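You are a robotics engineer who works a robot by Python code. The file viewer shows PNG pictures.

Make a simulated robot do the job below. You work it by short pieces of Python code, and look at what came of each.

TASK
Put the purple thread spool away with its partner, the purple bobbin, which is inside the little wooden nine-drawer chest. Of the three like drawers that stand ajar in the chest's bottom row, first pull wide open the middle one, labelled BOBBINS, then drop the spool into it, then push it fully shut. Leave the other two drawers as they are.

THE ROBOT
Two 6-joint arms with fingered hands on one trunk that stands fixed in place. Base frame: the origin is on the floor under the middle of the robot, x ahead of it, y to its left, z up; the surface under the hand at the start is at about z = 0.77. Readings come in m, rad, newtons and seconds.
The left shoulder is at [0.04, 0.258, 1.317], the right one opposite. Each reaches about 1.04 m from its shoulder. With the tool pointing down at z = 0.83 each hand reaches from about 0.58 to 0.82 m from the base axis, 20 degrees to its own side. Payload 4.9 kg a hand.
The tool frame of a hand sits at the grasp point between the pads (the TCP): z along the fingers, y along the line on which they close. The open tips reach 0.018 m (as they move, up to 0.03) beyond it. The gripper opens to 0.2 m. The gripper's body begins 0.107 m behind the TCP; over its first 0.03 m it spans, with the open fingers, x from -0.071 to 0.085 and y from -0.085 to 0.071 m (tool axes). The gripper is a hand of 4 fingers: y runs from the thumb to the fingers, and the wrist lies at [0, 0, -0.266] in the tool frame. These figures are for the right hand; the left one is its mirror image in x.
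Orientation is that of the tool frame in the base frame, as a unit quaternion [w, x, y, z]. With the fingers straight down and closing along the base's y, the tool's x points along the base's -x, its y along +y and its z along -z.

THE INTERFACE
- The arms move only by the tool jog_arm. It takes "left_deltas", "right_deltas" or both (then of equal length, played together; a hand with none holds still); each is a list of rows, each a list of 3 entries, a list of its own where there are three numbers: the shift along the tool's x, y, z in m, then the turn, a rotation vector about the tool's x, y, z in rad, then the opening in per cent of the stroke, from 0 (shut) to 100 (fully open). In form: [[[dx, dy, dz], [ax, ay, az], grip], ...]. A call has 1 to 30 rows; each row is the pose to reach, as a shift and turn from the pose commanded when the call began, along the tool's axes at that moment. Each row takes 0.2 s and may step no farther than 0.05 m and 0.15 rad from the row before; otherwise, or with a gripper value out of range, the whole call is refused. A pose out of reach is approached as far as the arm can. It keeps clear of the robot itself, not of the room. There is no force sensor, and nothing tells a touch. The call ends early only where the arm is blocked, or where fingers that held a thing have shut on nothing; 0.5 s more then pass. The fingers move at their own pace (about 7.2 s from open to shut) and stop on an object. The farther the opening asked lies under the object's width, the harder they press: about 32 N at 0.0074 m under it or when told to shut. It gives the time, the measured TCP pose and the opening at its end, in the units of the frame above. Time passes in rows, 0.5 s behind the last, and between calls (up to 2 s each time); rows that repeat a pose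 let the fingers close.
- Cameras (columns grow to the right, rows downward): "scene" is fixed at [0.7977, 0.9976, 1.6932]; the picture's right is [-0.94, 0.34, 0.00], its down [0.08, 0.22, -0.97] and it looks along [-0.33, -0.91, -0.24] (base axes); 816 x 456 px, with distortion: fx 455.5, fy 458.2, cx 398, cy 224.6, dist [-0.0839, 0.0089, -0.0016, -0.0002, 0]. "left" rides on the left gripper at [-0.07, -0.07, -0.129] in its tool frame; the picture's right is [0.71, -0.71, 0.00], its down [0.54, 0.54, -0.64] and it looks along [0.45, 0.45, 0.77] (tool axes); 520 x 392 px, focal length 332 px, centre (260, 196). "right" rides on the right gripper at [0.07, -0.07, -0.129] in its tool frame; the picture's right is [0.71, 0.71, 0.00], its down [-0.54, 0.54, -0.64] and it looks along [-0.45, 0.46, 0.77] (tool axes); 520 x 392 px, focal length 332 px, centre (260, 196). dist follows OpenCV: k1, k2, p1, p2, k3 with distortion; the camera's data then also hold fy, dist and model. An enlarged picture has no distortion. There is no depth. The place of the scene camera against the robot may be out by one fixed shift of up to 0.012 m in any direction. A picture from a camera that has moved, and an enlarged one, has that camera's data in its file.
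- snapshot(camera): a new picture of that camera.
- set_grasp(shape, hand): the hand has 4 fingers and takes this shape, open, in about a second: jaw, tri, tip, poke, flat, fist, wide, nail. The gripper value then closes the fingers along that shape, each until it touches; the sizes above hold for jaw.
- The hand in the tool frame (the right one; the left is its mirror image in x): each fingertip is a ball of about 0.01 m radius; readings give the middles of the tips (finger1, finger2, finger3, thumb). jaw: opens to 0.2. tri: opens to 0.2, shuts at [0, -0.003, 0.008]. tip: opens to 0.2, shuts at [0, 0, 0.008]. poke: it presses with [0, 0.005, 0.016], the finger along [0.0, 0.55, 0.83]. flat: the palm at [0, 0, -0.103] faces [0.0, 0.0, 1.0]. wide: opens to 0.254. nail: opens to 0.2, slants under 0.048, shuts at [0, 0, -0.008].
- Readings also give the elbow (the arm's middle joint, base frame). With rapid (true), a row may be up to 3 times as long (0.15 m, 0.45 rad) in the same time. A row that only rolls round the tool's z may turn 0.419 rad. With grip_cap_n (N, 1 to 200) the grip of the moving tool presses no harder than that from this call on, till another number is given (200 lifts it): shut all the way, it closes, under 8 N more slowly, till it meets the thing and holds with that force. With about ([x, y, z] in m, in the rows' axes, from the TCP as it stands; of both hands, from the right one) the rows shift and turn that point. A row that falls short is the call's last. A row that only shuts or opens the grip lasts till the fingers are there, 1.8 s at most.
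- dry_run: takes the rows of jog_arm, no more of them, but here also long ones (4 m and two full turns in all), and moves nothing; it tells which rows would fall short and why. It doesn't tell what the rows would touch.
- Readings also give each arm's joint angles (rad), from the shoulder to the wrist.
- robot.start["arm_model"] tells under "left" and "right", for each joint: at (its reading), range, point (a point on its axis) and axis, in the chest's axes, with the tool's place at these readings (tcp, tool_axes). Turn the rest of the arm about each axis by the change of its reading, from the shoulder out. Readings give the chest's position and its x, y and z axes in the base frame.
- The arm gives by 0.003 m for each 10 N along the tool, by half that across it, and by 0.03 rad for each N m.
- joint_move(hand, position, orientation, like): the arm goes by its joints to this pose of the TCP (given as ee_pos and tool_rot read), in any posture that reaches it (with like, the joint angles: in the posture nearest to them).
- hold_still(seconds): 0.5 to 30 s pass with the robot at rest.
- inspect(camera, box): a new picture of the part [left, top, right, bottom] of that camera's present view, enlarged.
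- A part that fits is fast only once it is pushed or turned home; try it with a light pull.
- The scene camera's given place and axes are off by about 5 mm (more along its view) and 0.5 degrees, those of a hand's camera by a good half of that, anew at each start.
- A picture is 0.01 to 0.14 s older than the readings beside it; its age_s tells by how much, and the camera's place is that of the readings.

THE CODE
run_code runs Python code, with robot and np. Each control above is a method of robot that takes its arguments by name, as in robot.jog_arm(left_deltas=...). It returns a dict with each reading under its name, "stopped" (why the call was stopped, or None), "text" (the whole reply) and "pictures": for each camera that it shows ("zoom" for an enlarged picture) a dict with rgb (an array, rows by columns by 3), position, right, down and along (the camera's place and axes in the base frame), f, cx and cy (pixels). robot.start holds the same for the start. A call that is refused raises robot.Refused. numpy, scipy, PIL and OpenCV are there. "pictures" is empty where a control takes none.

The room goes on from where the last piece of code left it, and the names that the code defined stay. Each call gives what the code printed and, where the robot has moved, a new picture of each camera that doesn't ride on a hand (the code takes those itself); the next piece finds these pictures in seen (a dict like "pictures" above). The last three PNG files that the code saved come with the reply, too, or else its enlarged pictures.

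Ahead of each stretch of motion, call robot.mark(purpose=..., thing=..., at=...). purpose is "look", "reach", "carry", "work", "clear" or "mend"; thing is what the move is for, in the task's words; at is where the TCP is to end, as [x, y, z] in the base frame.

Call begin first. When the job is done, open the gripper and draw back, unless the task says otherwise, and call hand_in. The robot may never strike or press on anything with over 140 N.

Request:
begin()

```text
The code runs in /workdir/runs/start0.
clock: 0.0
left_ee_pos: [0.3392, 0.5652, 1.5594]
left_tool_rot: [0.001, 0.0, 1.0, 0.0]
left_gripper_width: 0.1999
left_shape: jaw
left_fingertips: [[-0.11, 0.0007, 0.0082], [0.0001, 0.1099, 0.0077], [0.1094, 0.0, 0.0081], [0.0001, -0.1105, 0.0075]]
left_joint angles: [0.209, 2.524, 0.0, 1.243, -1.916, 2.787, -3.011]
left_elbow: [0.0102, 0.473, 1.6195]
right_ee_pos: [0.4322, -0.6616, 1.4058]
right_tool_rot: [0.0, 0.0, 1.0, 0.0]
right_gripper_width: 0.2
right_shape: jaw
right_fingertips: [[0.1094, -0.0001, 0.0076], [0.0001, 0.1085, 0.007], [-0.1098, -0.0002, 0.0082], [0.0003, -0.1104, 0.0084]]
right_joint angles: [0.019, 2.281, 0.0, 1.243, -1.709, 2.262, 0.501]
right_elbow: [0.0656, -0.5402, 1.5604]
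chest position: [0.0003, 0.0007, 1.317]
chest axes: [[1.0, 0.0, 0.0], [0.0, 1.0, 0.0], [0.0, 0.0, 1.0]]
at 0 s; pictures: scene
```

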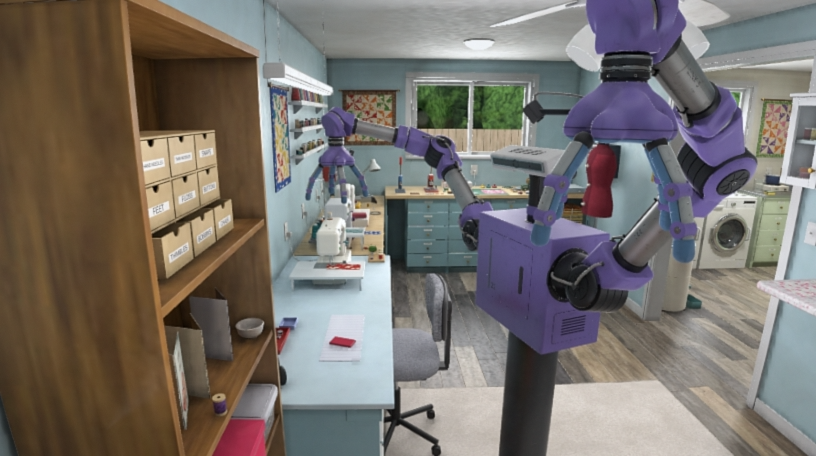

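```python
from PIL import Image
import json
print({k:v for k,v in robot.start.items() if k not in ('pictures','text')})
p=robot.start['pictures']['scene']
print({k:v for k,v in p.items() if k!='rgb'})
def sv(p,n): Image.fromarray(np.asarray(p['rgb']).astype(np.uint8)).save(n)
z1=robot.inspect(camera='scene',box=[120,110,280,300])['pictures']['zoom']; sv(z1,'z1.png')
z2=robot.inspect(camera='scene',box=[160,290,300,456])['pictures']['zoom']; sv(z2,'z2.png')
print({k:v for k,v in z1.items() if k!='rgb'}, z1['rgb'].shape)
```

```text
{'stopped': None, 'clock': 0.0, 'left_ee_pos': [0.3392, 0.5652, 1.5594], 'left_tool_rot': [0.001, 0.0, 1.0, 0.0], 'left_gripper_width': 0.1999, 'left_shape': 'jaw', 'left_fingertips': [[-0.11, 0.0007, 0.0082], [0.0001, 0.1099, 0.0077], [0.1094, 0.0, 0.0081], [0.0001, -0.1105, 0.0075]], 'left_joint angles': [0.209, 2.524, 0.0, 1.243, -1.916, 2.787, -3.011], 'left_elbow': [0.0102, 0.473, 1.6195], 'right_ee_pos': [0.4322, -0.6616, 1.4058], 'right_tool_rot': [0.0, 0.0, 1.0, 0.0], 'right_gripper_width': 0.2, 'right_shape': 'jaw', 'right_fingertips': [[0.1094, -0.0001, 0.0076], [0.0001, 0.1085, 0.007], [-0.1098, -0.0002, 0.0082], [0.0003, -0.1104, 0.0084]], 'right_joint angles': [0.019, 2.281, 0.0, 1.243, -1.709, 2.262, 0.501], 'right_elbow': [0.0656, -0.5402, 1.5604], 'chest position': [0.0003, 0.0007, 1.317], 'chest axes': [[1.0, 0.0, 0.0], [0.0, 1.0, 0.0], [0.0, 0.0, 1.0]], 'arm_model': {'left': {'at': [0.20979, 2.52392, 0.0, 1.24215, -1.91637, 2.78799, -3.00999], 'range': [[-1.15192, 2.96706], [-0.40143, 2.56563], [0.0, 0.0], [0.03491, 2.51327], [-2.86234, 2.86234], [-2.86234, 2.86234], [-3.00197, 3.00197]], 'point': [[0.04, 0.1816, 0.0], [0.04, 0.2581, 0.0], [0.021, 0.3229, 0.0893], [0.0087, 0.4742, 0.3044], [0.104, 0.5159, 0.3848], [0.3396, 0.5665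, 0.5077], [0.3397, 0.5665, 0.4527]], 'axis': [[0.0, -1.0, 0.0], [0.9781, 0.0, 0.2082], [0.0, 0.0, 0.0], [0.1206, 0.8153, -0.5664], [-0.871, -0.1869, -0.4544], [-0.8591, 0.1139, 0.499], [-0.0013, 0.0001, 1.0]], 'slides': [False, False, False, False, False, False, False], 'tcp': [0.34, 0.5665, 0.242], 'tool_axes': [[-1.0, 0.0003, -0.0013], [0.0003, 1.0, -0.0001], [0.0013, -0.0001, -1.0]]}, 'right': {'at': [0.01833, 2.28045, 0.0, 1.24215, -1.70833, 2.2623, 0.50108], 'range': [[-1.15192, 2.96706], [-0.40143, 2.56563], [0.0, 0.0], [0.03491, 2.51327], [-2.86234, 2.86234], [-2.86234, 2.86234], [-3.00197, 3.00197]], 'point': [[0.04, -0.1817, 0.0], [0.04, -0.2581, 0.0], [0.0387, -0.343, 0.0729], [0.0683, -0.5412, 0.2437], [0.1773, -0.5959, 0.2927], [0.4323, -0.6621, 0.3543], [0.4323, -0.6621, 0.2993]], 'axis': [[0.0, -1.0, 0.0], [-0.9998, 0.0, -0.0184], [0.0, 0.0, 0.0], [-0.014, 0.6516, 0.7584], [0.9425, -0.2448, 0.2277], [0.7595, 0.416, -0.5], [-0.0001, 0.0006, -1.0]], 'slides': [False, False, False, False, False, False, False], 'tcp': [0.4323, -0.6619, 0.0886], 'tool_axes': [[-1.0, 0.0003, 0.0002], [0.0003, 1.0, 0.0006], [-0.0001, 0.0006, -1.0]]}}}
{'position': array([0.7977, 0.9976, 1.6932]), 'right': array([-0.9402,  0.3407,  0.    ]), 'down': array([ 0.0815,  0.2249, -0.971 ]), 'along': array([-0.3308, -0.9129, -0.2393]), 'f': 455.5, 'cx': 398.0, 'cy': 224.6, 'fy': 458.2, 'dist': array([-0.0839,  0.0089, -0.0016, -0.0002,  0.    ]), 'model': 'radial', 'age_s': 0.05}
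{'position': array([0.7977, 0.9976, 1.6932]), 'right': array([-0.9402,  0.3407,  0.    ]), 'down': array([ 0.0815,  0.2249, -0.971 ]), 'along': array([-0.3308, -0.9129, -0.2393]), 'f': 1052.7, 'cx': 878.2, 'cy': 272.3, 'age_s': 0.05} (453, 816, 3)
at 0 s; pictures: z1.png, z2.png
```

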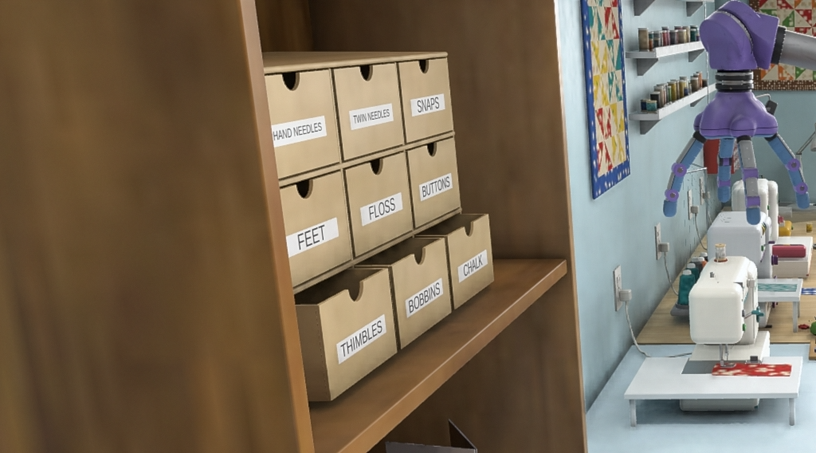

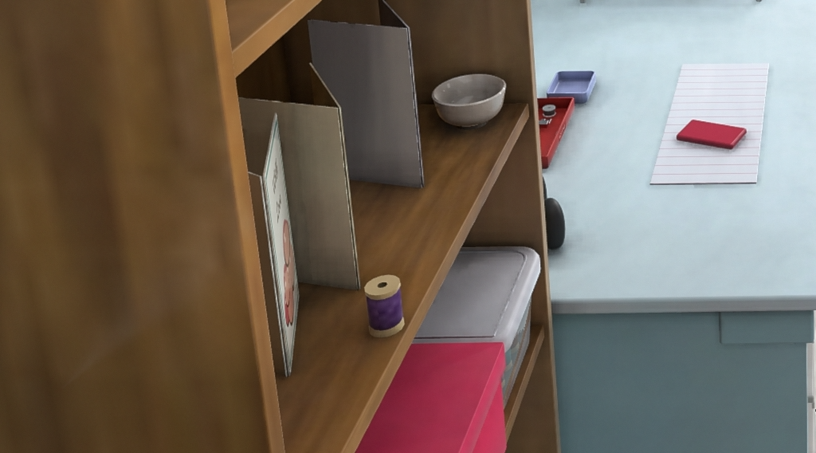

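```python
l0=robot.snapshot(camera='left')['pictures']['left']; sv(l0,'l0.png')
r0=robot.snapshot(camera='right')['pictures']['right']; sv(r0,'r0.png')
for p in (l0,r0): print({k:v for k,v in p.items() if k!='rgb'})
z3=robot.inspect(camera='scene',box=[140,190,250,290])['pictures']['zoom']; sv(z3,'z3.png')
print({k:v for k,v in z3.items() if k!='rgb'})
```

```text
{'position': array([0.4089, 0.4964, 1.6876]), 'right': array([-0.7078, -0.7064, -0.001 ]), 'down': array([-0.5418,  0.5419,  0.6425]), 'along': array([-0.4533,  0.4554, -0.7663]), 'f': 331.6, 'cx': 260.0, 'cy': 196.0, 'age_s': 0.04}
{'position': array([ 0.3641, -0.7301,  1.535 ]), 'right': array([-0.7063,  0.7079,  0.0011]), 'down': array([0.5422, 0.54  , 0.6438]), 'along': array([ 0.4551,  0.4554, -0.7652]), 'f': 331.6, 'cx': 260.0, 'cy': 196.0, 'age_s': 0.04}
{'position': array([0.7977, 0.9976, 1.6932]), 'right': array([-0.9402,  0.3407,  0.    ]), 'down': array([ 0.0815,  0.2249, -0.971 ]), 'along': array([-0.3308, -0.9129, -0.2393]), 'f': 2013.9, 'cx': 1325.5, 'cy': 155.2, 'age_s': 0.05}
at 0 s; pictures: l0.png, r0.png, z3.png
```

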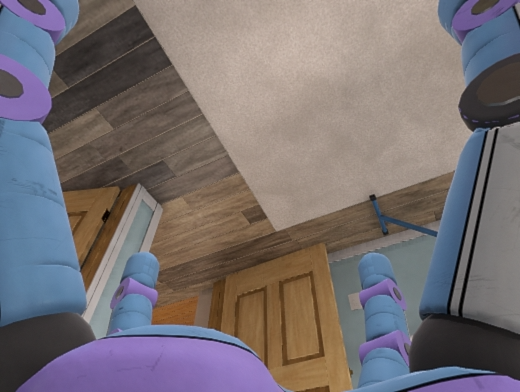

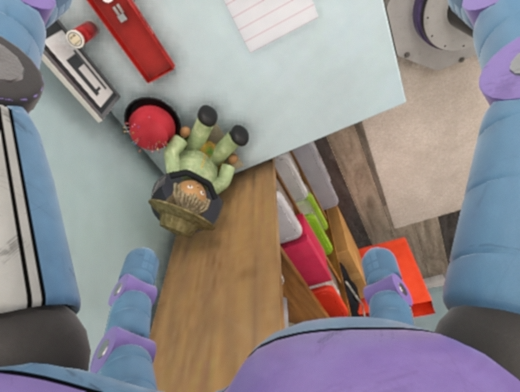

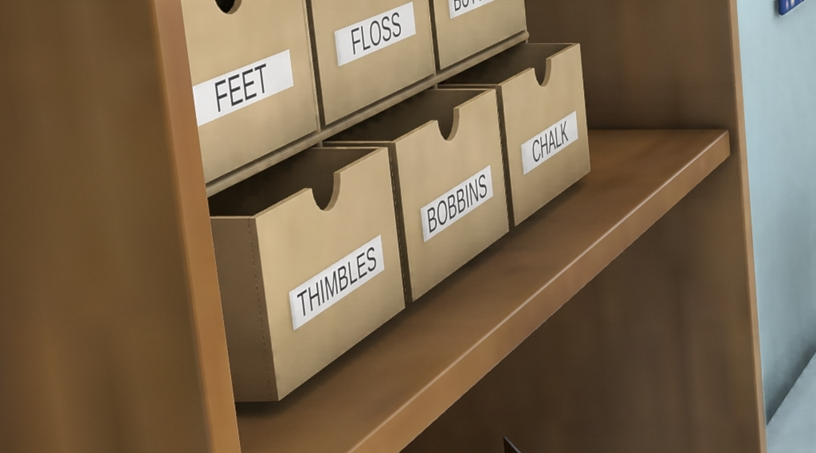

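```python
import cv2
def ray(p,u,v):
    f=p['f']; fy=p.get('fy',f)
    if 'dist' in p:
        K=np.array([[f,0,p['cx']],[0,fy,p['cy']],[0,0,1]])
        x,y=cv2.undistortPoints(np.array([[[u,v]]],float),K,np.array(p['dist']))[0,0]
    else: x=(u-p['cx'])/f; y=(v-p['cy'])/fy
    d=np.array(p['along'])+x*np.array(p['right'])+y*np.array(p['down'])
    return np.array(p['position'],float), d/np.linalg.norm(d)
def hit(p,u,v,ax,val):
    o,d=ray(p,u,v); return o+d*(val-o[ax])/d[ax]
def proj(p,P):
    q=np.array(P)-p['position']; z=q@p['along']; x=q@p['right']/z; y=q@p['down']/z
    if 'dist' in p:
        k1,k2,p1,p2,k3=p['dist']; r2=x*x+y*y; s=1+k1*r2+k2*r2*r2
        x,y=x*s+2*p1*x*y+p2*(r2+2*x*x), y*s+p1*(r2+2*y*y)+2*p2*x*y
    return np.array([p['cx']+p['f']*x,p['cy']+p.get('fy',p['f'])*y])
def tri(*rs):
    A=np.zeros((3,3));b=np.zeros(3)
    for o,d in rs:
        M=np.eye(3)-np.outer(d,d);A+=M;b+=M@o
    P=np.linalg.solve(A,b)
    return P,[np.linalg.norm(np.cross(P-o,d)) for o,d in rs]
np.set_printoptions(precision=4,suppress=True)
s0=robot.start['pictures']['scene']
print('desk corner', tri(ray(s0,394,403),ray(r0,405,101)))
print(hit(r0,275,160,2,.77),hit(r0,405,101,2,.77),hit(s0,394,403,2,.77))
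print('paper', tri(ray(z2,757,183),ray(r0,318,16)),tri(ray(z2,651,184),ray(r0,250,51)))
zr=robot.inspect(camera='right',box=[200,130,400,330])['pictures']['zoom']; sv(zr,'zr.png')
print({k:v for k,v in zr.items() if k!='rgb'})
```

```text
desk corner (array([ 0.3606, -0.2357,  0.764 ]), [np.float64(0.004061945468165222), np.float64(0.0040619454681651655)])
[ 0.6978 -0.3373  0.77  ] [ 0.3568 -0.2383  0.77  ] [ 0.3676 -0.2279  0.77  ]
paper (array([ 0.3942, -0.5329,  0.7628]), [np.float64(0.0044191101189209785), np.float64(0.004419110118921038)]) (array([ 0.5448, -0.5847,  0.7618]), [np.float64(0.003910645294966664), np.float64(0.0039106452949664635)])
{'position': array([ 0.3641, -0.7301,  1.535 ]), 'right': array([-0.7063,  0.7079,  0.0011]), 'down': array([0.5422, 0.54  , 0.6438]), 'along': array([ 0.4551,  0.4554, -0.7652]), 'f': 649.9, 'cx': 181.6, 'cy': 129.4, 'age_s': 0.04}
at 0 s; pictures: zr.png
```

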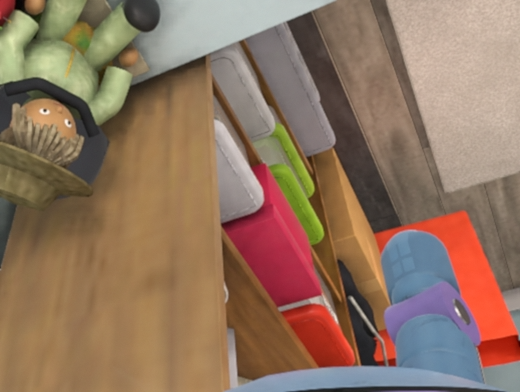

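```python
def ang(p,a,b,z=1.0):
    A=hit(p,*a,2,z);B=hit(p,*b,2,z);d=A-B;return np.degrees(np.arctan2(d[0],d[1]))
print('upper shelf',ang(z3,(351,452),(727,131)),'lower shelf',ang(z2,(346,452),(526,104)))
print('drawer bottoms',ang(z3,(278,401),(590,172)), 'tops',ang(z3,(255,217),(580,43)))
print('desk',ang(s0,(394,403),(390,257)))
# far side front edge (outer corner), vertical line
def vert(rs):
    A=np.zeros((2,2));b=np.zeros(2)
    for o,d in rs:
        d=d[:2]/np.linalg.norm(d[:2]);M=np.eye(2)-np.outer(d,d);A+=M;b+=M@o[:2]
    return np.linalg.solve(A,b)
for a in [(208,60),(218,220),(227,388)]:
  for b,pp in [((738,10),z3),((762,440),z3),((531,10),z2),((563,445),z2)]:
    print(a,b,vert([ray(zr,*a),ray(pp,*b)]))
z4=robot.inspect(camera='scene',box=[180,195,240,260])['pictures']['zoom']; sv(z4,'z4.png')
z5=robot.inspect(camera='scene',box=[195,380,245,425])['pictures']['zoom']; sv(z5,'z5.png')
for z in (z4,z5): print({k:v for k,v in z.items() if k!='rgb'})
```

```text
upper shelf 18.662294934691687 lower shelf 18.056503803988388
drawer bottoms 18.9131613520441 tops 19.144242132089904
desk 18.468175025377942
(208, 60) (738, 10) [ 0.7177 -0.3209]
(208, 60) (762, 440) [ 0.7221 -0.3158]
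(208, 60) (531, 10) [ 0.7193 -0.319 ]
(208, 60) (563, 445) [ 0.7178 -0.3208]
(218, 220) (738, 10) [ 0.7178 -0.3194]
(218, 220) (762, 440) [ 0.7222 -0.3143]
(218, 220) (531, 10) [ 0.7194 -0.3175]
(218, 220) (563, 445) [ 0.7179 -0.3193]
(227, 388) (738, 10) [ 0.7177 -0.3206]
(227, 388) (762, 440) [ 0.7221 -0.3155]
(227, 388) (531, 10) [ 0.7193 -0.3187]
(227, 388) (563, 445) [ 0.7178 -0.3205]
{'position': array([0.7977, 0.9976, 1.6932]), 'right': array([-0.9402,  0.3407,  0.    ]), 'down': array([ 0.0815,  0.2249, -0.971 ]), 'along': array([-0.3308, -0.9129, -0.2393]), 'f': 3130.2, 'cx': 1720.7, 'cy': 204.8, 'age_s': 0.05}
{'position': array([0.7977, 0.9976, 1.6932]), 'right': array([-0.9402,  0.3407,  0.    ]), 'down': array([ 0.0815,  0.2249, -0.971 ]), 'along': array([-0.3308, -0.9129, -0.2393]), 'f': 4224.6, 'cx': 2106.9, 'cy': -1464.4, 'age_s': 0.05}
at 0 s; pictures: z4.png, z5.png
```

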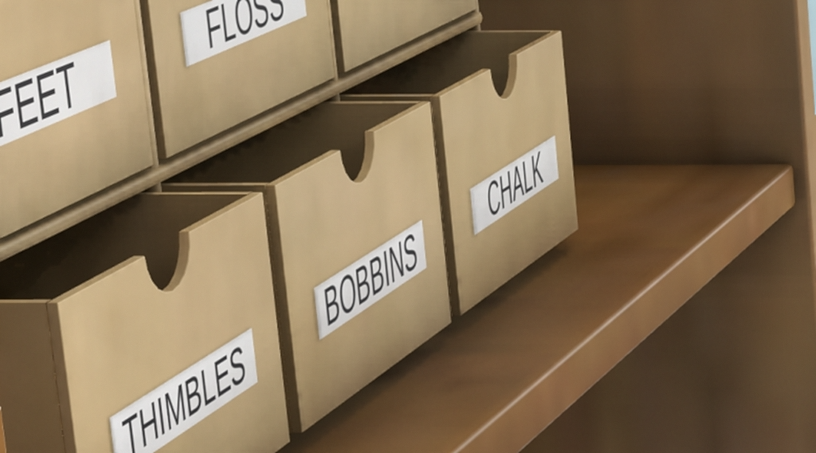

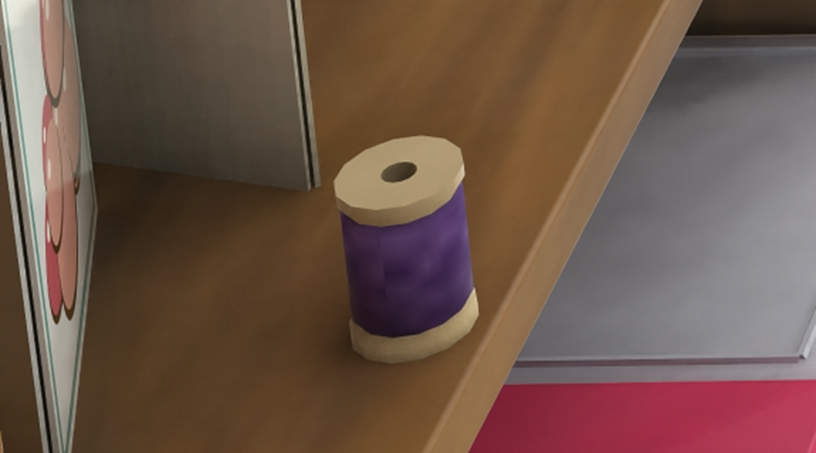

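```python
th=np.radians(18.6)
N=np.array([np.cos(th),-np.sin(th),0]);T=np.array([np.sin(th),np.cos(th),0]);Z=np.array([0,0,1.])
W=np.array([N,T,Z])   # wall = W@base
def hw(p,u,v,ax,val):
    o,d=ray(p,u,v);o=W@o;d=W@d;return o+d*(val-o[ax])/d[ax]
print(W@np.array([.719,-.319,0]))
nf=.785
print('upper shelf top edge',hw(z3,351,452,0,nf),hw(z3,727,131,0,nf),'bottom',hw(z3,730,155,0,nf))
print('lower shelf top edge',hw(z2,346,452,0,nf),hw(z2,526,104,0,nf))
print('near side inner/outer',hw(z1,313,452,0,.783),hw(z1,258,10,0,.783),hw(z1,293,452,0,.783))
print('top',hw(s0,257,58,0,nf),hw(s0,258,50,0,nf),hw(s0,135,3,0,nf))
zs=hw(z3,500,325,0,nf)[2]; print(zs)
for nm,uv in [('thim L',(278,401)),('thim R',(404,309)),('bob L',(412,302)),('bob R',(509,231)),('chalk L',(515,226)),('chalk R',(590,172))]:
    print(nm,hw(z3,*uv,2,zs+.006))
zl=hw(z2,400,348,0,nf)[2];print(zl)
print('spool',hw(z5,415,328,2,zl))
print('card edges',hw(z2,358,289,2,zl),hw(z2,289,375,2,zl),hw(z2,298,290,2,zl),hw(z2,423,187,2,zl))
```

```text
[ 0.7832 -0.073   0.    ]
upper shelf top edge [0.785 0.489 1.406] [ 0.785  -0.0391  1.4055] bottom [ 0.785  -0.0419  1.3893]
lower shelf top edge [0.785  0.4872 1.0634] [ 0.785  -0.0297  1.0724]
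near side inner/outer [0.783  0.5689 1.4219] [0.783  0.5626 1.6948] [0.783  0.591  1.4316]
top [ 0.785  -0.0735  1.8363] [ 0.785  -0.0877  1.8585] [0.785  0.5386 1.8442]
1.405781178106067
thim L [0.8298 0.45   1.4118]
thim R [0.8289 0.3353 1.4118]
bob L [0.8295 0.3253 1.4118]
bob R [0.8288 0.2093 1.4118]
chalk L [0.8291 0.2    1.4118]
chalk R [0.8278 0.0884 1.4118]
1.06497442359744
spool [0.8048 0.3525 1.065 ]
card edges [0.8487 0.2997 1.065 ] [0.8603 0.4077 1.065 ] [0.9002 0.3    1.065 ] [0.8479 0.1338 1.065 ]
at 0 s; pictures: none, as the robot has not moved
```

```python
nd=.829
for nm,uv in [('bob TL',(273,183)),('bob TR',(430,102)),('bob BL',(302,431)),('bob BR',(451,322)),('notchL',(340,150)),('notchR',(373,131)),('notchB',(358,181))]:
    print(nm,hw(z4,*uv,0,nd))
zt=hw(z4,273,183,0,nd)[2]
print('bob side at chest L',hw(z4,162,184,2,zt),'R',hw(z4,335,101,2,zt),'inner front',hw(z4,265,183,2,zt))
nc=hw(z4,162,184,2,zt)[0]
print('chest top R',hw(z1,447,53,0,nc),'top L',hw(z1,263,66,0,nc),'divider',hw(z4,481,14,0,nc),hw(z4,481,24,0,nc), hw(z4,160,172,0,nc),hw(z4,160,186,0,nc))
sp=hw(z5,415,328,2,zl)
print('spool top',hw(z5,399,171,1,sp[1]),hw(z5,334,183,1,sp[1]),hw(z5,464,160,1,sp[1]))
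for h in ('left','right'): print(h,W@np.array(robot.start[h+'_ee_pos']))
print(W@np.array([.04,.258,1.317]),W@np.array([.04,-.258,1.317]))
z6=robot.inspect(camera='scene',box=[500,60,740,280])['pictures']['zoom']; sv(z6,'z6.png')
z7=robot.inspect(camera='scene',box=[290,100,390,210])['pictures']['zoom']; sv(z7,'z7.png')
z8=robot.inspect(camera='scene',box=[100,0,300,200])['pictures']['zoom']; sv(z8,'z8.png')
```

```text
bob TL [0.829  0.326  1.4865]
bob TR [0.829  0.2082 1.485 ]
bob BL [0.829  0.3255 1.4125]
bob BR [0.829  0.2091 1.412 ]
notchL [0.829  0.2793 1.4854]
notchR [0.829  0.2543 1.4857]
notchB [0.829  0.269  1.4735]
bob side at chest L [0.86   0.3265 1.4865] R [0.8571 0.2129 1.4865] inner front [0.8313 0.326  1.4865]
chest top R [0.86   0.0737 1.6527] top L [0.86   0.4239 1.6563] divider [0.86   0.0754 1.4895] [0.86   0.0763 1.486 ] [0.86   0.3268 1.49  ] [0.86   0.3278 1.4862]
spool top [0.8045 0.3525 1.1058] [0.8193 0.3525 1.1029] [0.7897 0.3525 1.1084]
left [0.1412 0.6439 1.5594]
right [ 0.6206 -0.4892  1.4058]
[-0.0444  0.2573  1.317 ] [ 0.1202 -0.2318  1.317 ]
at 0 s; pictures: z6.png, z7.png, z8.png
```

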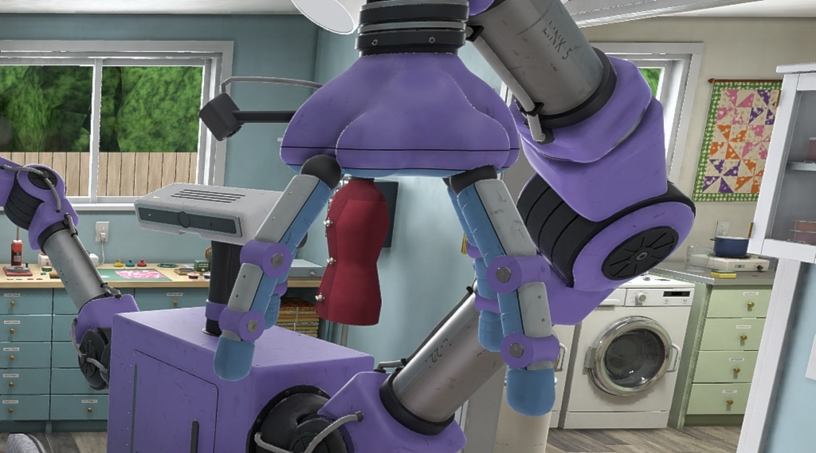

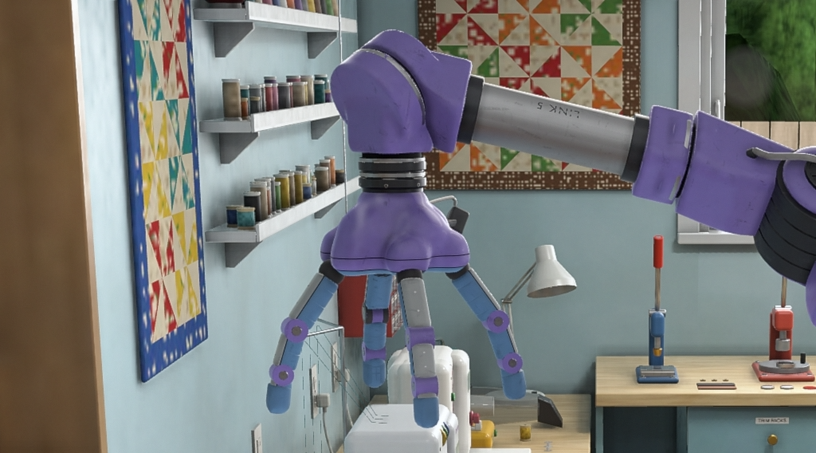

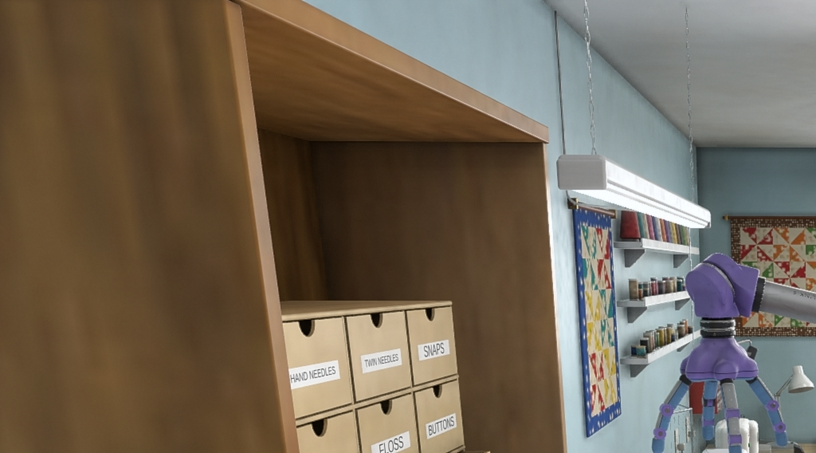

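```python
from scipy.spatial.transform import Rotation as Rot, Slerp
from scipy.optimize import least_squares
CH=np.array([0,0,1.317])
def mk(hand):
    m=robot.start['arm_model'][hand]
    at=np.array(m['at']);pt=np.array(m['point']);ax=np.array(m['axis']);rg=np.array(m['range'])
    R0=np.array(m['tool_axes']).T; u,s,vt=np.linalg.svd(R0);R0=u@vt; p0=np.array(m['tcp'])
    def fk(q,full=False):
        R=np.eye(3);p=np.zeros(3);pts=[]
        for i in range(7):
            pts.append(R@pt[i]+p+CH)
            if i==2: continue
            Ri=cv2.Rodrigues(ax[i]/np.linalg.norm(ax[i])*(q[i]-at[i]))[0]
            p=p+R@(pt[i]-Ri@pt[i]);R=R@Ri
        return (R@p0+p+CH,R@R0,np.array(pts)) if full else (R@p0+p+CH,R@R0)
    return fk,rg,at
fkL,rgL,q0L=mk('left');fkR,rgR,q0R=mk('right')
idx=[0,1,3,4,5,6]
def ik(P,R,q,fk=fkL,rg=rgL):
    def f(x):
        qq=np.zeros(7);qq[idx]=x;p,r=fk(qq)
        return np.r_[p-P,.3*cv2.Rodrigues(r@R.T)[0].ravel()]
    s=least_squares(f,np.clip(np.array(q)[idx],rg[idx,0]+1e-4,rg[idx,1]-1e-4),bounds=(rg[idx,0],rg[idx,1]),max_nfev=60)
    qq=np.zeros(7);qq[idx]=s.x;return qq,np.linalg.norm(s.fun)
def allik(P,R,fk=fkL,rg=rgL,n=25):
    rs=np.random.RandomState(0);out=[]
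    for i in range(n):
        q,e=ik(P,R,rs.uniform(rg[:,0],rg[:,1]),fk,rg)
        if e<1e-3 and not any(np.abs(q-o).max()<.05 for o in out): out.append(q)
    return out
def ori(pitch,roll=0,yaw=0):
    a=np.radians(pitch);z=N*np.cos(a)-Z*np.sin(a);y=-Z*np.cos(a)-N*np.sin(a)
    R=np.array([np.cross(y,z),y,z]).T
    return Rot.from_rotvec(Z*np.radians(yaw)).as_matrix()@R@Rot.from_rotvec([0,0,np.radians(roll)]).as_matrix()
def B(n,t,z): return W.T@np.array([n,t,z])
def quat(R):
    x,y,z,w=Rot.from_matrix(R).as_quat();return [w,x,y,z]
def mat(q): return Rot.from_quat([q[1],q[2],q[3],q[0]]).as_matrix()
print(q0L)
for nm,P,R in [('hook30',B(.84,.267,1.51),ori(30)),('hook35',B(.84,.267,1.51),ori(35)),('hook40',B(.84,.267,1.51),ori(40)),('in35',B(.84,.267,1.465),ori(35)),('pulled35',B(.76,.267,1.465),ori(35)),
   ('spool60',B(.805,.352,1.09),ori(60)),('spool70',B(.805,.352,1.09),ori(70)),('spool45',B(.805,.352,1.09),ori(45)),('spool20',B(.805,.352,1.09),ori(20)),('mid',B(.66,.3,1.3),ori(50)),('push',B(.85,.267,1.45),ori(15)),('push',B(.72,.267,1.45),ori(15))]:
    print(nm)
    for q in allik(P,R): print('   ',q)
```

```text
[ 0.2098  2.5239  0.      1.2422 -1.9164  2.788  -3.01  ]
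hook30
    [ 1.6016 -0.3057  0.      0.8379  0.5244 -1.6658 -2.644 ]
    [ 1.6015 -0.3057  0.      0.8382  2.6602  1.6661 -0.5085]
hook35
    [ 1.7163 -0.2918  0.      0.6566  0.5655 -1.6859 -2.6252]
    [ 1.7162 -0.2917  0.      0.6569  2.684   1.6863 -0.507 ]
hook40
    [ 1.919  -0.2766  0.      0.3044  0.5846 -1.5932 -2.6643]
    [ 1.9186 -0.2765  0.      0.3052  2.7804  1.5938 -0.4687]
in35
    [ 1.5624 -0.3116  0.      0.8351  0.5393 -1.7286 -2.6222]
    [ 1.5623 -0.3116  0.      0.8355  2.6208  1.7289 -0.5411]
pulled35
    [ 1.3752 -0.3487  0.      1.2722  0.6617 -2.0962 -2.4775]
    [ 1.3752 -0.3487  0.      1.2725  2.3734  2.0964 -0.766 ]
spool60
    [ 1.1007 -0.2169  0.      0.9001  0.5431 -1.8009 -2.7389]
    [ 1.1006 -0.2169  0.      0.9004  2.5591  1.8011 -0.7232]
spool70
    [ 1.3505 -0.207   0.      0.4755  0.5578 -1.791  -2.7137]
    [ 1.3503 -0.2069  0.      0.4761  2.5828  1.7914 -0.689 ]
spool45
    [ 0.8673 -0.2268  0.      1.221   0.4705 -1.5824 -2.8828]
    [ 0.8673 -0.2267  0.      1.2213  2.6753  1.5826 -0.6783]
spool20
mid
    [ 1.0168 -0.3618  0.      1.6678  0.9797 -2.6759 -2.2074]
    [ 1.0167 -0.3617  0.      1.6679  1.8649  2.6762 -1.3223]
push
    [ 1.2253 -0.3688  0.      1.2231  0.327  -1.3669 -2.8428]
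    [ 1.2252 -0.3687  0.      1.2234  2.6952  1.3671 -0.4751]
push
at 0 s; pictures: none, as the robot has not moved
```

```python
robot.mark(purpose='reach',thing='middle drawer labelled BOBBINS',at=B(.843,.267,1.465).tolist())
r=robot.set_grasp(shape='poke',hand='left'); print(r['text'])
z9=robot.inspect(camera='scene',box=[520,90,720,260])['pictures']['zoom']; sv(z9,'z9.png')
l1=robot.snapshot(camera='left')['pictures']['left']; sv(l1,'l1.png')
print({k:v for k,v in z9.items() if k!='rgb'})
```

```text
clock: 1.6
left_ee_pos: [0.3393, 0.5652, 1.5595]
left_tool_rot: [0.001, 0.0, 1.0, 0.0]
left_gripper_width: 0.0
left_shape: poke
left_fingertips: [[-0.033, 0.0004, -0.0371], [-0.0001, 0.0332, -0.0336], [0.0319, 0.0004, -0.0377], [0.0004, 0.0061, 0.0053]]
left_joint angles: [0.209, 2.524, 0.0, 1.243, -1.916, 2.789, -3.011]
left_elbow: [0.0102, 0.473, 1.6195]
right_ee_pos: [0.4323, -0.6616, 1.4058]
right_tool_rot: [0.0, 0.0, 1.0, 0.0]
right_gripper_width: 0.2
right_shape: jaw
right_fingertips: [[0.1094, -0.0001, 0.0076], [0.0001, 0.1085, 0.007], [-0.1098, -0.0002, 0.0082], [0.0003, -0.1104, 0.0084]]
right_joint angles: [0.019, 2.281, 0.0, 1.243, -1.709, 2.262, 0.501]
right_elbow: [0.0656, -0.5402, 1.5604]
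chest position: [0.0003, 0.0007, 1.317]
chest axes: [[1.0, 0.0, 0.0], [0.0, 1.0, 0.0], [0.0, 0.0, 1.0]]
{'position': array([0.7977, 0.9976, 1.6932]), 'right': array([-0.9402,  0.3407,  0.    ]), 'down': array([ 0.0815,  0.2249, -0.971 ]), 'along': array([-0.3308, -0.9129, -0.2393]), 'f': 1160.9, 'cx': -180.6, 'cy': 357.6, 'age_s': 0.047}
at 2 s; pictures: scene, z9.png, l1.png
```

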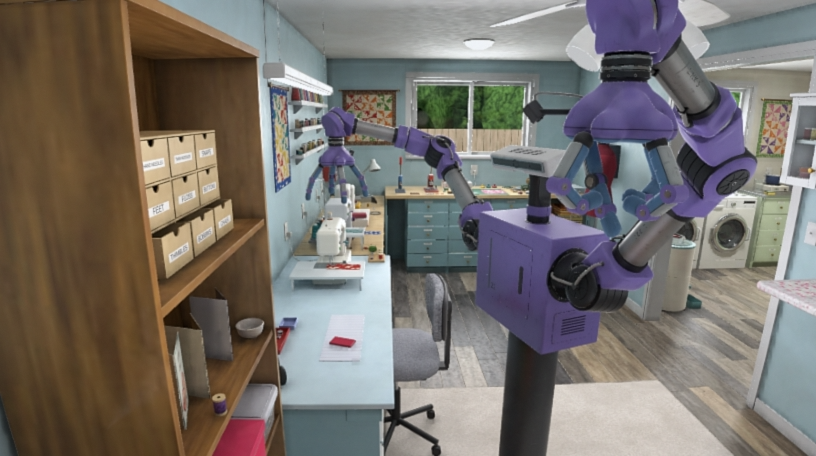

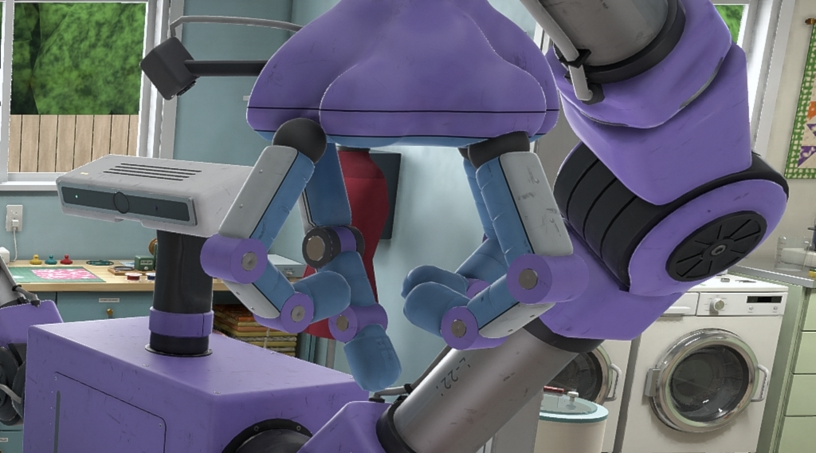

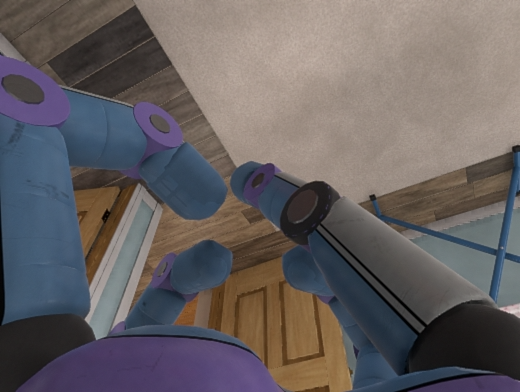

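```python
z10=robot.inspect(camera='scene',box=[540,130,700,245])['pictures']['zoom']; sv(z10,'z10.png')
z11=robot.inspect(camera='scene',box=[560,180,670,242])['pictures']['zoom']; sv(z11,'z11.png')
z12=robot.inspect(camera='left',box=[100,80,360,275])['pictures']['zoom']; sv(z12,'z12.png')
P0=np.array(r['left_ee_pos']);R0=mat(r['left_tool_rot'])
def ht(p,u,v,ax,val,P=None,R=None):
    P=P0 if P is None else P;R=R0 if R is None else R
    o,d=ray(p,u,v);o=R.T@(o-P);d=R.T@d;return o+d*(val-o[ax])/d[ax]
print('f1 knuckle2 (scene)',ht(z9,298,313,1,.011),'hand',ht(l1,160,124,1,-.011))
print('f1 knuckle1 (scene)',ht(z9,249,262,1,.013),'hand',ht(l1,22,89,1,-.013))
print('f2 knuckle2',ht(z9,458,328,0,-.011),'k1',ht(z9,528,278,0,-.013),'base',ht(z9,485,148,0,-.013))
print('thumb k2',ht(z9,342,325,0,-.011),ht(l1,258,181,0,-.011),'k1',ht(z9,317,246,0,-.013),ht(l1,304,206,0,-.013))
```

```text
f1 knuckle2 (scene) [-0.0692  0.011  -0.0246] hand [-0.0569 -0.011  -0.0331]
f1 knuckle1 (scene) [-0.1015  0.013  -0.0505] hand [-0.0861 -0.013  -0.0591]
f2 knuckle2 [-0.011   0.0475 -0.0208] k1 [-0.013   0.0798 -0.0491] base [-0.013   0.0505 -0.1014]
thumb k2 [-0.011  -0.0206 -0.0082] [-0.011  -0.0086 -0.0182] k1 [-0.013  -0.0412 -0.046 ] [-0.013  -0.0307 -0.0529]
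at 2 s; pictures: z10.png, z11.png, z12.png
```

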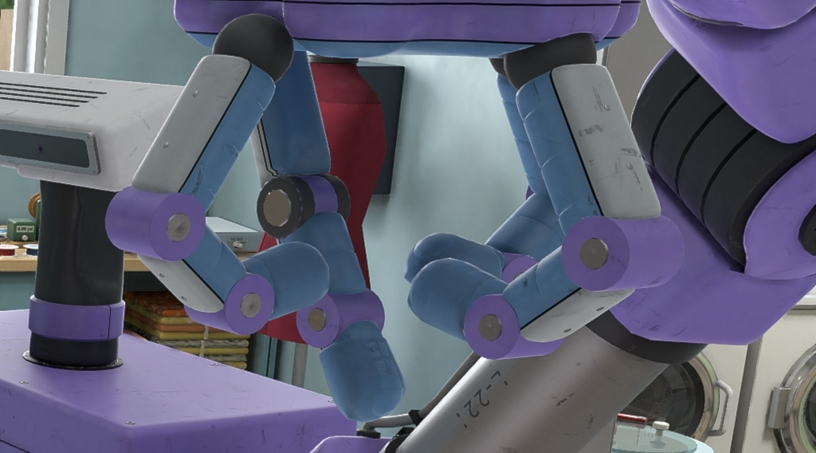

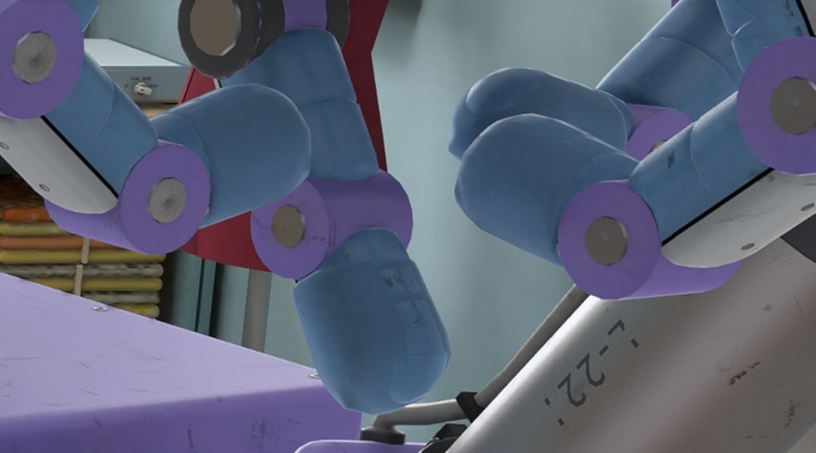

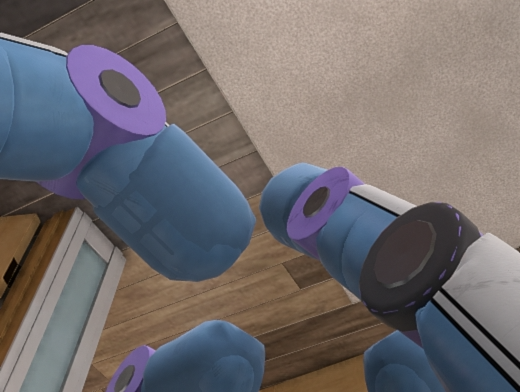

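```python
def seg(P,A,C):
    s=np.clip((P-A)@(C-A)/((C-A)@(C-A)),0,1);return np.linalg.norm(P-A-s*(C-A))
qs=np.array(r['left_joint angles'])
for tgt,R in [((.6,.42,1.56),ori(25)),((.65,.38,1.56),ori(25)),((.68,.36,1.55),ori(25)),((.62,.40,1.56),ori(20,0,-5))]:
    P=B(*tgt);print(tgt)
    for q in allik(P,R,n=15):
        path=np.array([fkL(qs+(q-qs)*s)[0] for s in np.linspace(0,1,21)])
        print('  ',q,'dev',max(seg(p,P0,P) for p in path),'min z',path[:,2].min(),'max z',path[:,2].max(),'max n',(path@N).max())
def rel(P,R,Pc,Rc,g): return [(Rc.T@(P-Pc)).tolist(),Rot.from_matrix(Rc.T@R).as_rotvec().tolist(),g]
print(robot.dry_run(left_deltas=[rel(B(.62,.40,1.56),ori(22),P0,R0,0)])['text'])
```

```text
(0.6, 0.42, 1.56)
   [ 1.3787  0.0702  0.      1.6873  1.3776 -2.5075 -2.1689] dev 0.3655593346802617 min z 1.5045678575808865 max z 1.720163889615926 max n 0.6138809504297321
   [ 1.3787  0.0704  0.      1.6874  2.5388  2.5077 -1.0078] dev 0.29560088430973713 min z 1.4316694886592236 max z 1.674637850601084 max n 0.599999999983418
(0.65, 0.38, 1.56)
   [ 1.3974 -0.0714  0.      1.5814  1.1106 -2.3524 -2.3197] dev 0.3830550134224165 min z 1.4979786064218927 max z 1.6905774831177962 max n 0.6646707506691965
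   [ 1.3973 -0.0712  0.      1.5816  2.4993  2.3525 -0.9312] dev 0.3149061277794828 min z 1.4162281008112731 max z 1.662373361082679 max n 0.649999999999999
(0.68, 0.36, 1.55)
   [ 1.3884 -0.1352  0.      1.5249  0.9697 -2.2414 -2.4067] dev 0.3905228478308541 min z 1.4936708687679063 max z 1.6689911600536527 max n 0.6951396134347726
   [ 1.3883 -0.1351  0.      1.5251  2.506   2.2416 -0.8707] dev 0.3282286505878535 min z 1.4031548499265942 max z 1.6570104229875309 max n 0.6799999999999987
(0.62, 0.4, 1.56)
   [ 1.3279  0.0652  0.      1.7016  1.2949 -2.2835 -2.3498] dev 0.354752356140186 min z 1.4985668329015371 max z 1.7048678121420466 max n 0.6327969592870248
   [ 1.3279  0.0654  0.      1.7018  2.7768  2.2836 -0.8681] dev 0.3147885531431176 min z 1.4251491102549732 max z 1.6807576305032343 max n 0.6199999999965821
left hand would fall short: row 1 (row 1: joint 2 at its end (1 is at the shoulder); short by 0.46 m and 1.414 rad; another posture of the arm reaches the last pose)
left fingertips at the last pose, as now bent (base frame): [[0.694, 0.225, 1.573], [0.674, 0.197, 1.541], [0.673, 0.163, 1.573], [0.718, 0.182, 1.553]]
at 2 s; pictures: scene
```

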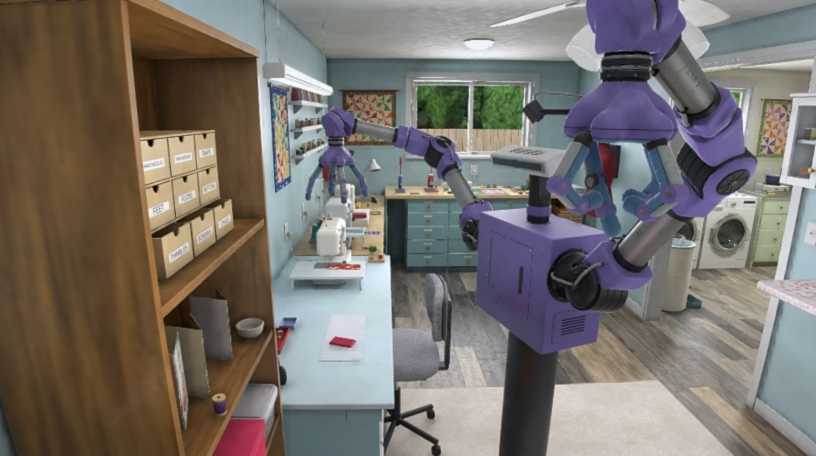

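```python
Pc=B(.6,.42,1.56);Rc=ori(25)
try:
    r=robot.joint_move(hand='left',position=Pc.tolist(),orientation=quat(Rc),like=[1.3787,0.0704,0,1.6874,2.5388,2.5077,-1.0078])
    print(r['text'])
    l2=robot.snapshot(camera='left')['pictures']['left']; sv(l2,'l2.png')
except robot.Refused as e: print('refused',e)
```

```text
refused it found no way there; nothing moved
at 2 s; pictures: scene
```

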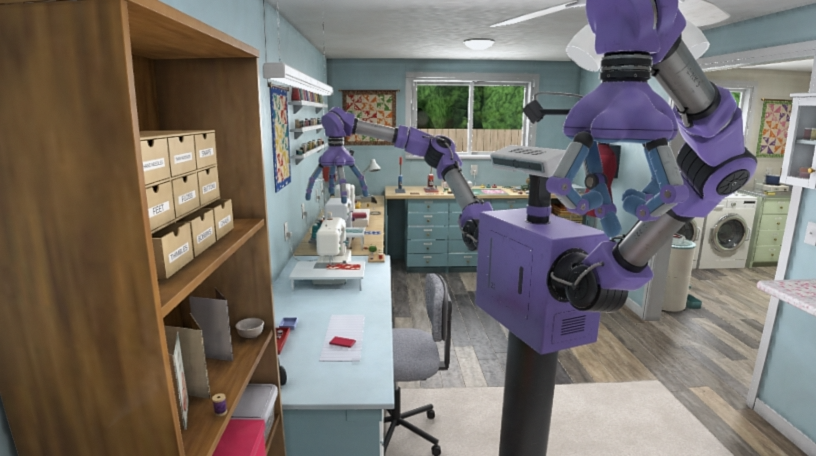

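```python
try:
    r=robot.joint_move(hand='left',position=Pc.tolist(),orientation=quat(Rc),like=[1.3787,0.0702,0,1.6873,1.3776,-2.5075,-2.1689])
    print(r['text'])
    l2=robot.snapshot(camera='left')['pictures']['left']; sv(l2,'l2.png')
except robot.Refused as e: print('refused',e)
```

```text
refused it found no way there; nothing moved
at 2 s; pictures: scene
```

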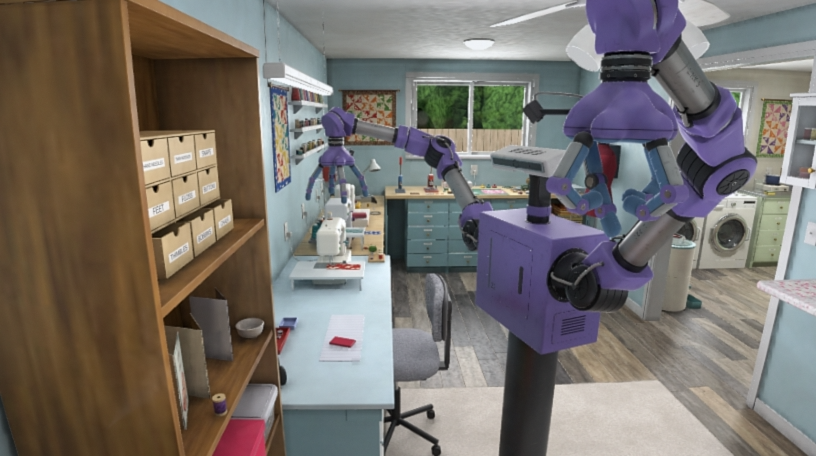

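```python
from scipy.optimize import minimize
qB=np.array([1.3787,0.0704,0,1.6874,2.5388,2.5077,-1.0078]);qA=np.array([1.3787,0.0702,0,1.6873,1.3776,-2.5075,-2.1689])
def leg(a,b,n=11):
    F=[fkL(a+(b-a)*s) for s in np.linspace(0,1,n)]
    path=np.array([f[0] for f in F])
    dev=max(seg(p,path[0],path[-1]) for p in path);sink=min(path[0,2],path[-1,2])-path[:,2].min()
    L=np.linalg.norm(np.diff(path,axis=0),axis=1).sum()
    A=sum(np.linalg.norm(cv2.Rodrigues(F[i][1].T@F[i+1][1])[0]) for i in range(n-1))
    return dev,sink,L,A,path
for nm,qg in (('B',qB),('A',qA)):
    print(nm,leg(qs,qg)[:4])
    for s in (.4,.5,.6,.7,.8):
        qm=qs+(qg-qs)*s
        print('  ',s,qm,np.array(leg(qs,qm)[:4]),np.array(leg(qm,qg)[:4]),W@fkL(qm)[0],W@fkL(qm)[1][:,2])
    def cost(x):
        qm=np.zeros(7);qm[idx]=x
        a=leg(qs,qm,7);b=leg(qm,qg,7)
        c=a[2]+b[2]+.15*(a[3]+b[3])+.1*(np.linalg.norm(qm-qs)+np.linalg.norm(qg-qm))
        for l in (a,b): c+=200*max(0,l[0]-.15)**2+400*max(0,l[1]-.02)**2
        c+=10*max(0,qm[1]-1.1)**2
        return c
    s=minimize(cost,(qs+(qg-qs)*.6)[idx],bounds=[(a+.1,b-.1) for a,b in rgL[idx]],method='L-BFGS-B',options=dict(maxiter=60))
    qm=np.zeros(7);qm[idx]=s.x
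    print('opt',s.fun,qm,np.array(leg(qs,qm)[:4]),np.array(leg(qm,qg)[:4]),W@fkL(qm)[0],W@fkL(qm)[1][:,2])
    globals()['qm'+nm]=qm
```

```text
B (np.float64(0.2944337446083064), np.float64(0.12689990183249167), np.float64(1.5485322156551498), np.float64(6.45246579707667))
   0.4 [ 0.6769  1.5426  0.      1.4208 -0.1341  2.6765 -2.2097] [0.1131 0.0148 0.3584 2.4878] [0.3926 0.1259 1.213  3.9715] [-0.0181  0.608   1.6746] [-0.5439 -0.7424  0.3913]
   0.5 [ 0.7938  1.2972  0.      1.4652  0.3114  2.6483 -2.0094] [0.1539 0.0151 0.4916 3.1283] [0.3205 0.1283 1.0809 3.3309] [-0.0576  0.7265  1.6316] [-0.9024 -0.2329  0.3626]
   0.6 [ 0.9108  1.0518  0.      1.5096  0.7569  2.6202 -1.8091] [0.1894 0.0021 0.6455 3.7866] [0.2339 0.1133 0.9262 2.6719] [-0.0036  0.8409  1.5449] [-0.9348  0.3467  0.0777]
   0.7 [ 1.0278  0.8065  0.      1.5541  1.2024  2.5921 -1.6088] [0.2234 0.     0.8261 4.4585] [0.1452 0.0308 0.7426 1.9992] [0.1495 0.892  1.4624] [-0.5769  0.766  -0.2835]
   0.8 [ 1.1448  0.5611  0.      1.5985  1.6478  2.564  -1.4084] [0.2383 0.     1.039  5.134 ] [0.0691 0.     0.5249 1.3225] [0.3547 0.8363 1.4317] [ 0.0331  0.8493 -0.5269]
opt 2.369003941379851 [ 1.2626 -0.3014  0.      1.5395 -0.0883  2.7578 -1.7157] [0.0673 0.023  0.3582 4.4551] [0.1267 0.0181 0.4092 1.9604] [0.3342 0.5029 1.5079] [-0.5464  0.7536 -0.3656]
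A (np.float64(0.35972191474615867), np.float64(0.045811730737748135), np.float64(1.146155800625054), np.float64(5.161243574878373))
   0.4 [ 0.6769  1.5425  0.      1.4207 -0.5986  0.6704 -2.6742] [0.107  0.0536 0.3989 2.2375] [0.1737 0.0156 0.7661 2.9591] [0.3691 0.7825 1.6763] [ 0.9136 -0.0858  0.3974]
   0.5 [ 0.7938  1.2971  0.      1.4651 -0.2692  0.1408 -2.5899] [0.1158 0.054  0.476  2.8304] [0.165  0.0162 0.6898 2.3687] [0.3646 0.8442 1.7202] [0.6867 0.2099 0.696 ]
   0.6 [ 0.9108  1.0517  0.      1.5096  0.0602 -0.3889 -2.5057] [0.097  0.0509 0.545  3.3878] [0.1289 0.0156 0.6194 1.8112] [0.3942 0.895  1.6883] [0.5623 0.5501 0.6174]
   0.7 [ 1.0278  0.8063  0.      1.554   0.3895 -0.9185 -2.4215] [0.1224 0.0536 0.6564 3.8928] [0.077  0.0159 0.5048 1.303 ] [0.4781 0.8716 1.6173] [0.6597 0.6891 0.3   ]
   0.8 [ 1.1448  0.561   0.      1.5984  0.7189 -1.4482 -2.3373] [0.227  0.0536 0.815  4.3416] [0.0326 0.0162 0.3419 0.8471] [0.5707 0.7521 1.5614] [ 0.8455  0.5326 -0.0383]
opt 2.533463601666736 [ 1.1568  1.111   0.      1.9308  1.4424 -1.039  -2.6113] [0.1596 0.0268 0.6855 4.0939] [0.0589 0.     0.3546 0.8795] [0.3871 0.5798 1.7498] [0.928  0.0404 0.3705]
at 2 s; pictures: none, as the robot has not moved
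```

```python
qg=qA
def cost(x):
    qm=np.zeros(7);qm[idx]=x
    a=leg(qs,qm,13);b=leg(qm,qg,5)
    c=a[2]+b[2]+.15*(a[3]+b[3])+.1*(np.linalg.norm(qm-qs)+1.5*np.linalg.norm(qg-qm))
    c+=300*max(0,a[0]-.165)**2+1000*max(0,a[1]-.033)**2
    c+=10*max(0,qm[1]-.85)**2+10*max(0,qm[3]-2.1)**2
    return c
res=[]
for x0 in (qmA,qA,qs+(qA-qs)*.7):
    s=minimize(cost,x0[idx],bounds=[(a+.1,b-.1) for a,b in rgL[idx]],method='L-BFGS-B',options=dict(maxiter=60))
    qm=np.zeros(7);qm[idx]=s.x;res.append((s.fun,qm))
    print('opt',s.fun,qm,np.array(leg(qs,qm,41)[:4]),np.array(leg(qm,qg)[:4]),W@fkL(qm)[0],W@fkL(qm)[1][:,2])
qm=min(res,key=lambda a:a[0])[1]
for s in np.linspace(0,1,11):
    p,R,pts=fkL(qs+(qm-qs)*s,True);print(W@p,'wrist',W@pts[5],'elbow base',pts[3])
```

```text
opt 2.638072390525444 [ 1.2427  0.866   0.      1.8707  1.1883 -1.1646 -2.5686] [0.1664 0.0376 0.7194 4.2028] [0.0442 0.     0.346  0.9303] [0.4202 0.6039 1.7671] [0.8979 0.1494 0.414 ]
code10:3: RuntimeWarning: invalid value encountered in scalar divide
  s=np.clip((P-A)@(C-A)/((C-A)@(C-A)),0,1);return np.linalg.norm(P-A-s*(C-A))
opt 2.63807239099197 [ 1.2427  0.866   0.      1.8706  1.1882 -1.1646 -2.5686] [0.1664 0.0376 0.7194 4.2028] [0.0442 0.     0.346  0.9303] [0.4202 0.6039 1.7671] [0.8979 0.1494 0.414 ]
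opt 2.6380723905567405 [ 1.2427  0.866   0.      1.8707  1.1882 -1.1646 -2.5686] [0.1664 0.0376 0.7194 4.2028] [0.0442 0.     0.346  0.9303] [0.4202 0.6039 1.7671] [0.8979 0.1494 0.414 ]
[0.1419 0.645  1.5586] wrist [0.1418 0.6452 1.8243] elbow base [0.0089 0.4742 1.6214]
[0.167  0.6748 1.5277] wrist [0.1041 0.6863 1.7856] elbow base [-0.0101  0.5214  1.5787]
[0.228  0.6795 1.5243] wrist [0.0823 0.7161 1.7434] elbow base [-0.0178  0.5615  1.5291]
[0.2923 0.6616 1.5672] wrist [0.0756 0.7344 1.7026] elbow base [-0.0131  0.5932  1.4759]
[0.3277 0.6413 1.6501] wrist [0.082  0.741  1.6673] elbow base [0.0044 0.6157 1.4228]
[0.3247 0.642  1.7427] wrist [0.0982 0.7361 1.6406] elbow base [0.0338 0.6284 1.3733]
[0.3032 0.6707 1.8105] wrist [0.12   0.7201 1.6245] elbow base [0.0736 0.631  1.3307]
[0.2963 0.71   1.836 ] wrist [0.1432 0.6936 1.6195] elbow base [0.1212 0.6233 1.2975]
[0.3233 0.7266 1.8255] wrist [0.1635 0.6578 1.6247] elbow base [0.1737 0.6056 1.2758]
[0.3747 0.6925 1.7976] wrist [0.1772 0.6141 1.6381] elbow base [0.2277 0.5784 1.2667]
[0.4202 0.6039 1.7671] wrist [0.1816 0.5641 1.6571] elbow base [0.2794 0.5424 1.2701]
at 2 s; pictures: none, as the robot has not moved
```

```python
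Pv,Rv=fkL(qm)
def line(Pa,Ra,Pb,Rb,ds=.04,da=.12,ease=True):
    n=max(np.linalg.norm(Pb-Pa)/ds,np.linalg.norm(Rot.from_matrix(Ra.T@Rb).as_rotvec())/da)
    n=max(1,int(np.ceil(n*(1.25 if ease else 1))))
    rv=Rot.from_matrix(Ra.T@Rb).as_rotvec();out=[]
    for i in range(1,n+1):
        s=i/n
        if ease: s=.5*s+.5*(3*s*s-2*s**3)
        out.append((Pa+(Pb-Pa)*s,Ra@Rot.from_rotvec(rv*s).as_matrix()))
    return out
try:
    r=robot.joint_move(hand='left',position=Pv.tolist(),orientation=quat(Rv),like=qm.tolist())
    print(r['text'])
    Pc,Rc=Pv,Rv
    path=line(Pc,Rc,B(.64,.39,1.56),ori(25))
    print(robot.dry_run(left_deltas=[rel(P,R,Pc,Rc,0) for P,R in path])['text'])
    l2=robot.snapshot(camera='left')['pictures']['left']; sv(l2,'l2.png')
except robot.Refused as e: print('refused',e)
```

```text
refused it found no way there; nothing moved
at 2 s; pictures: scene
```

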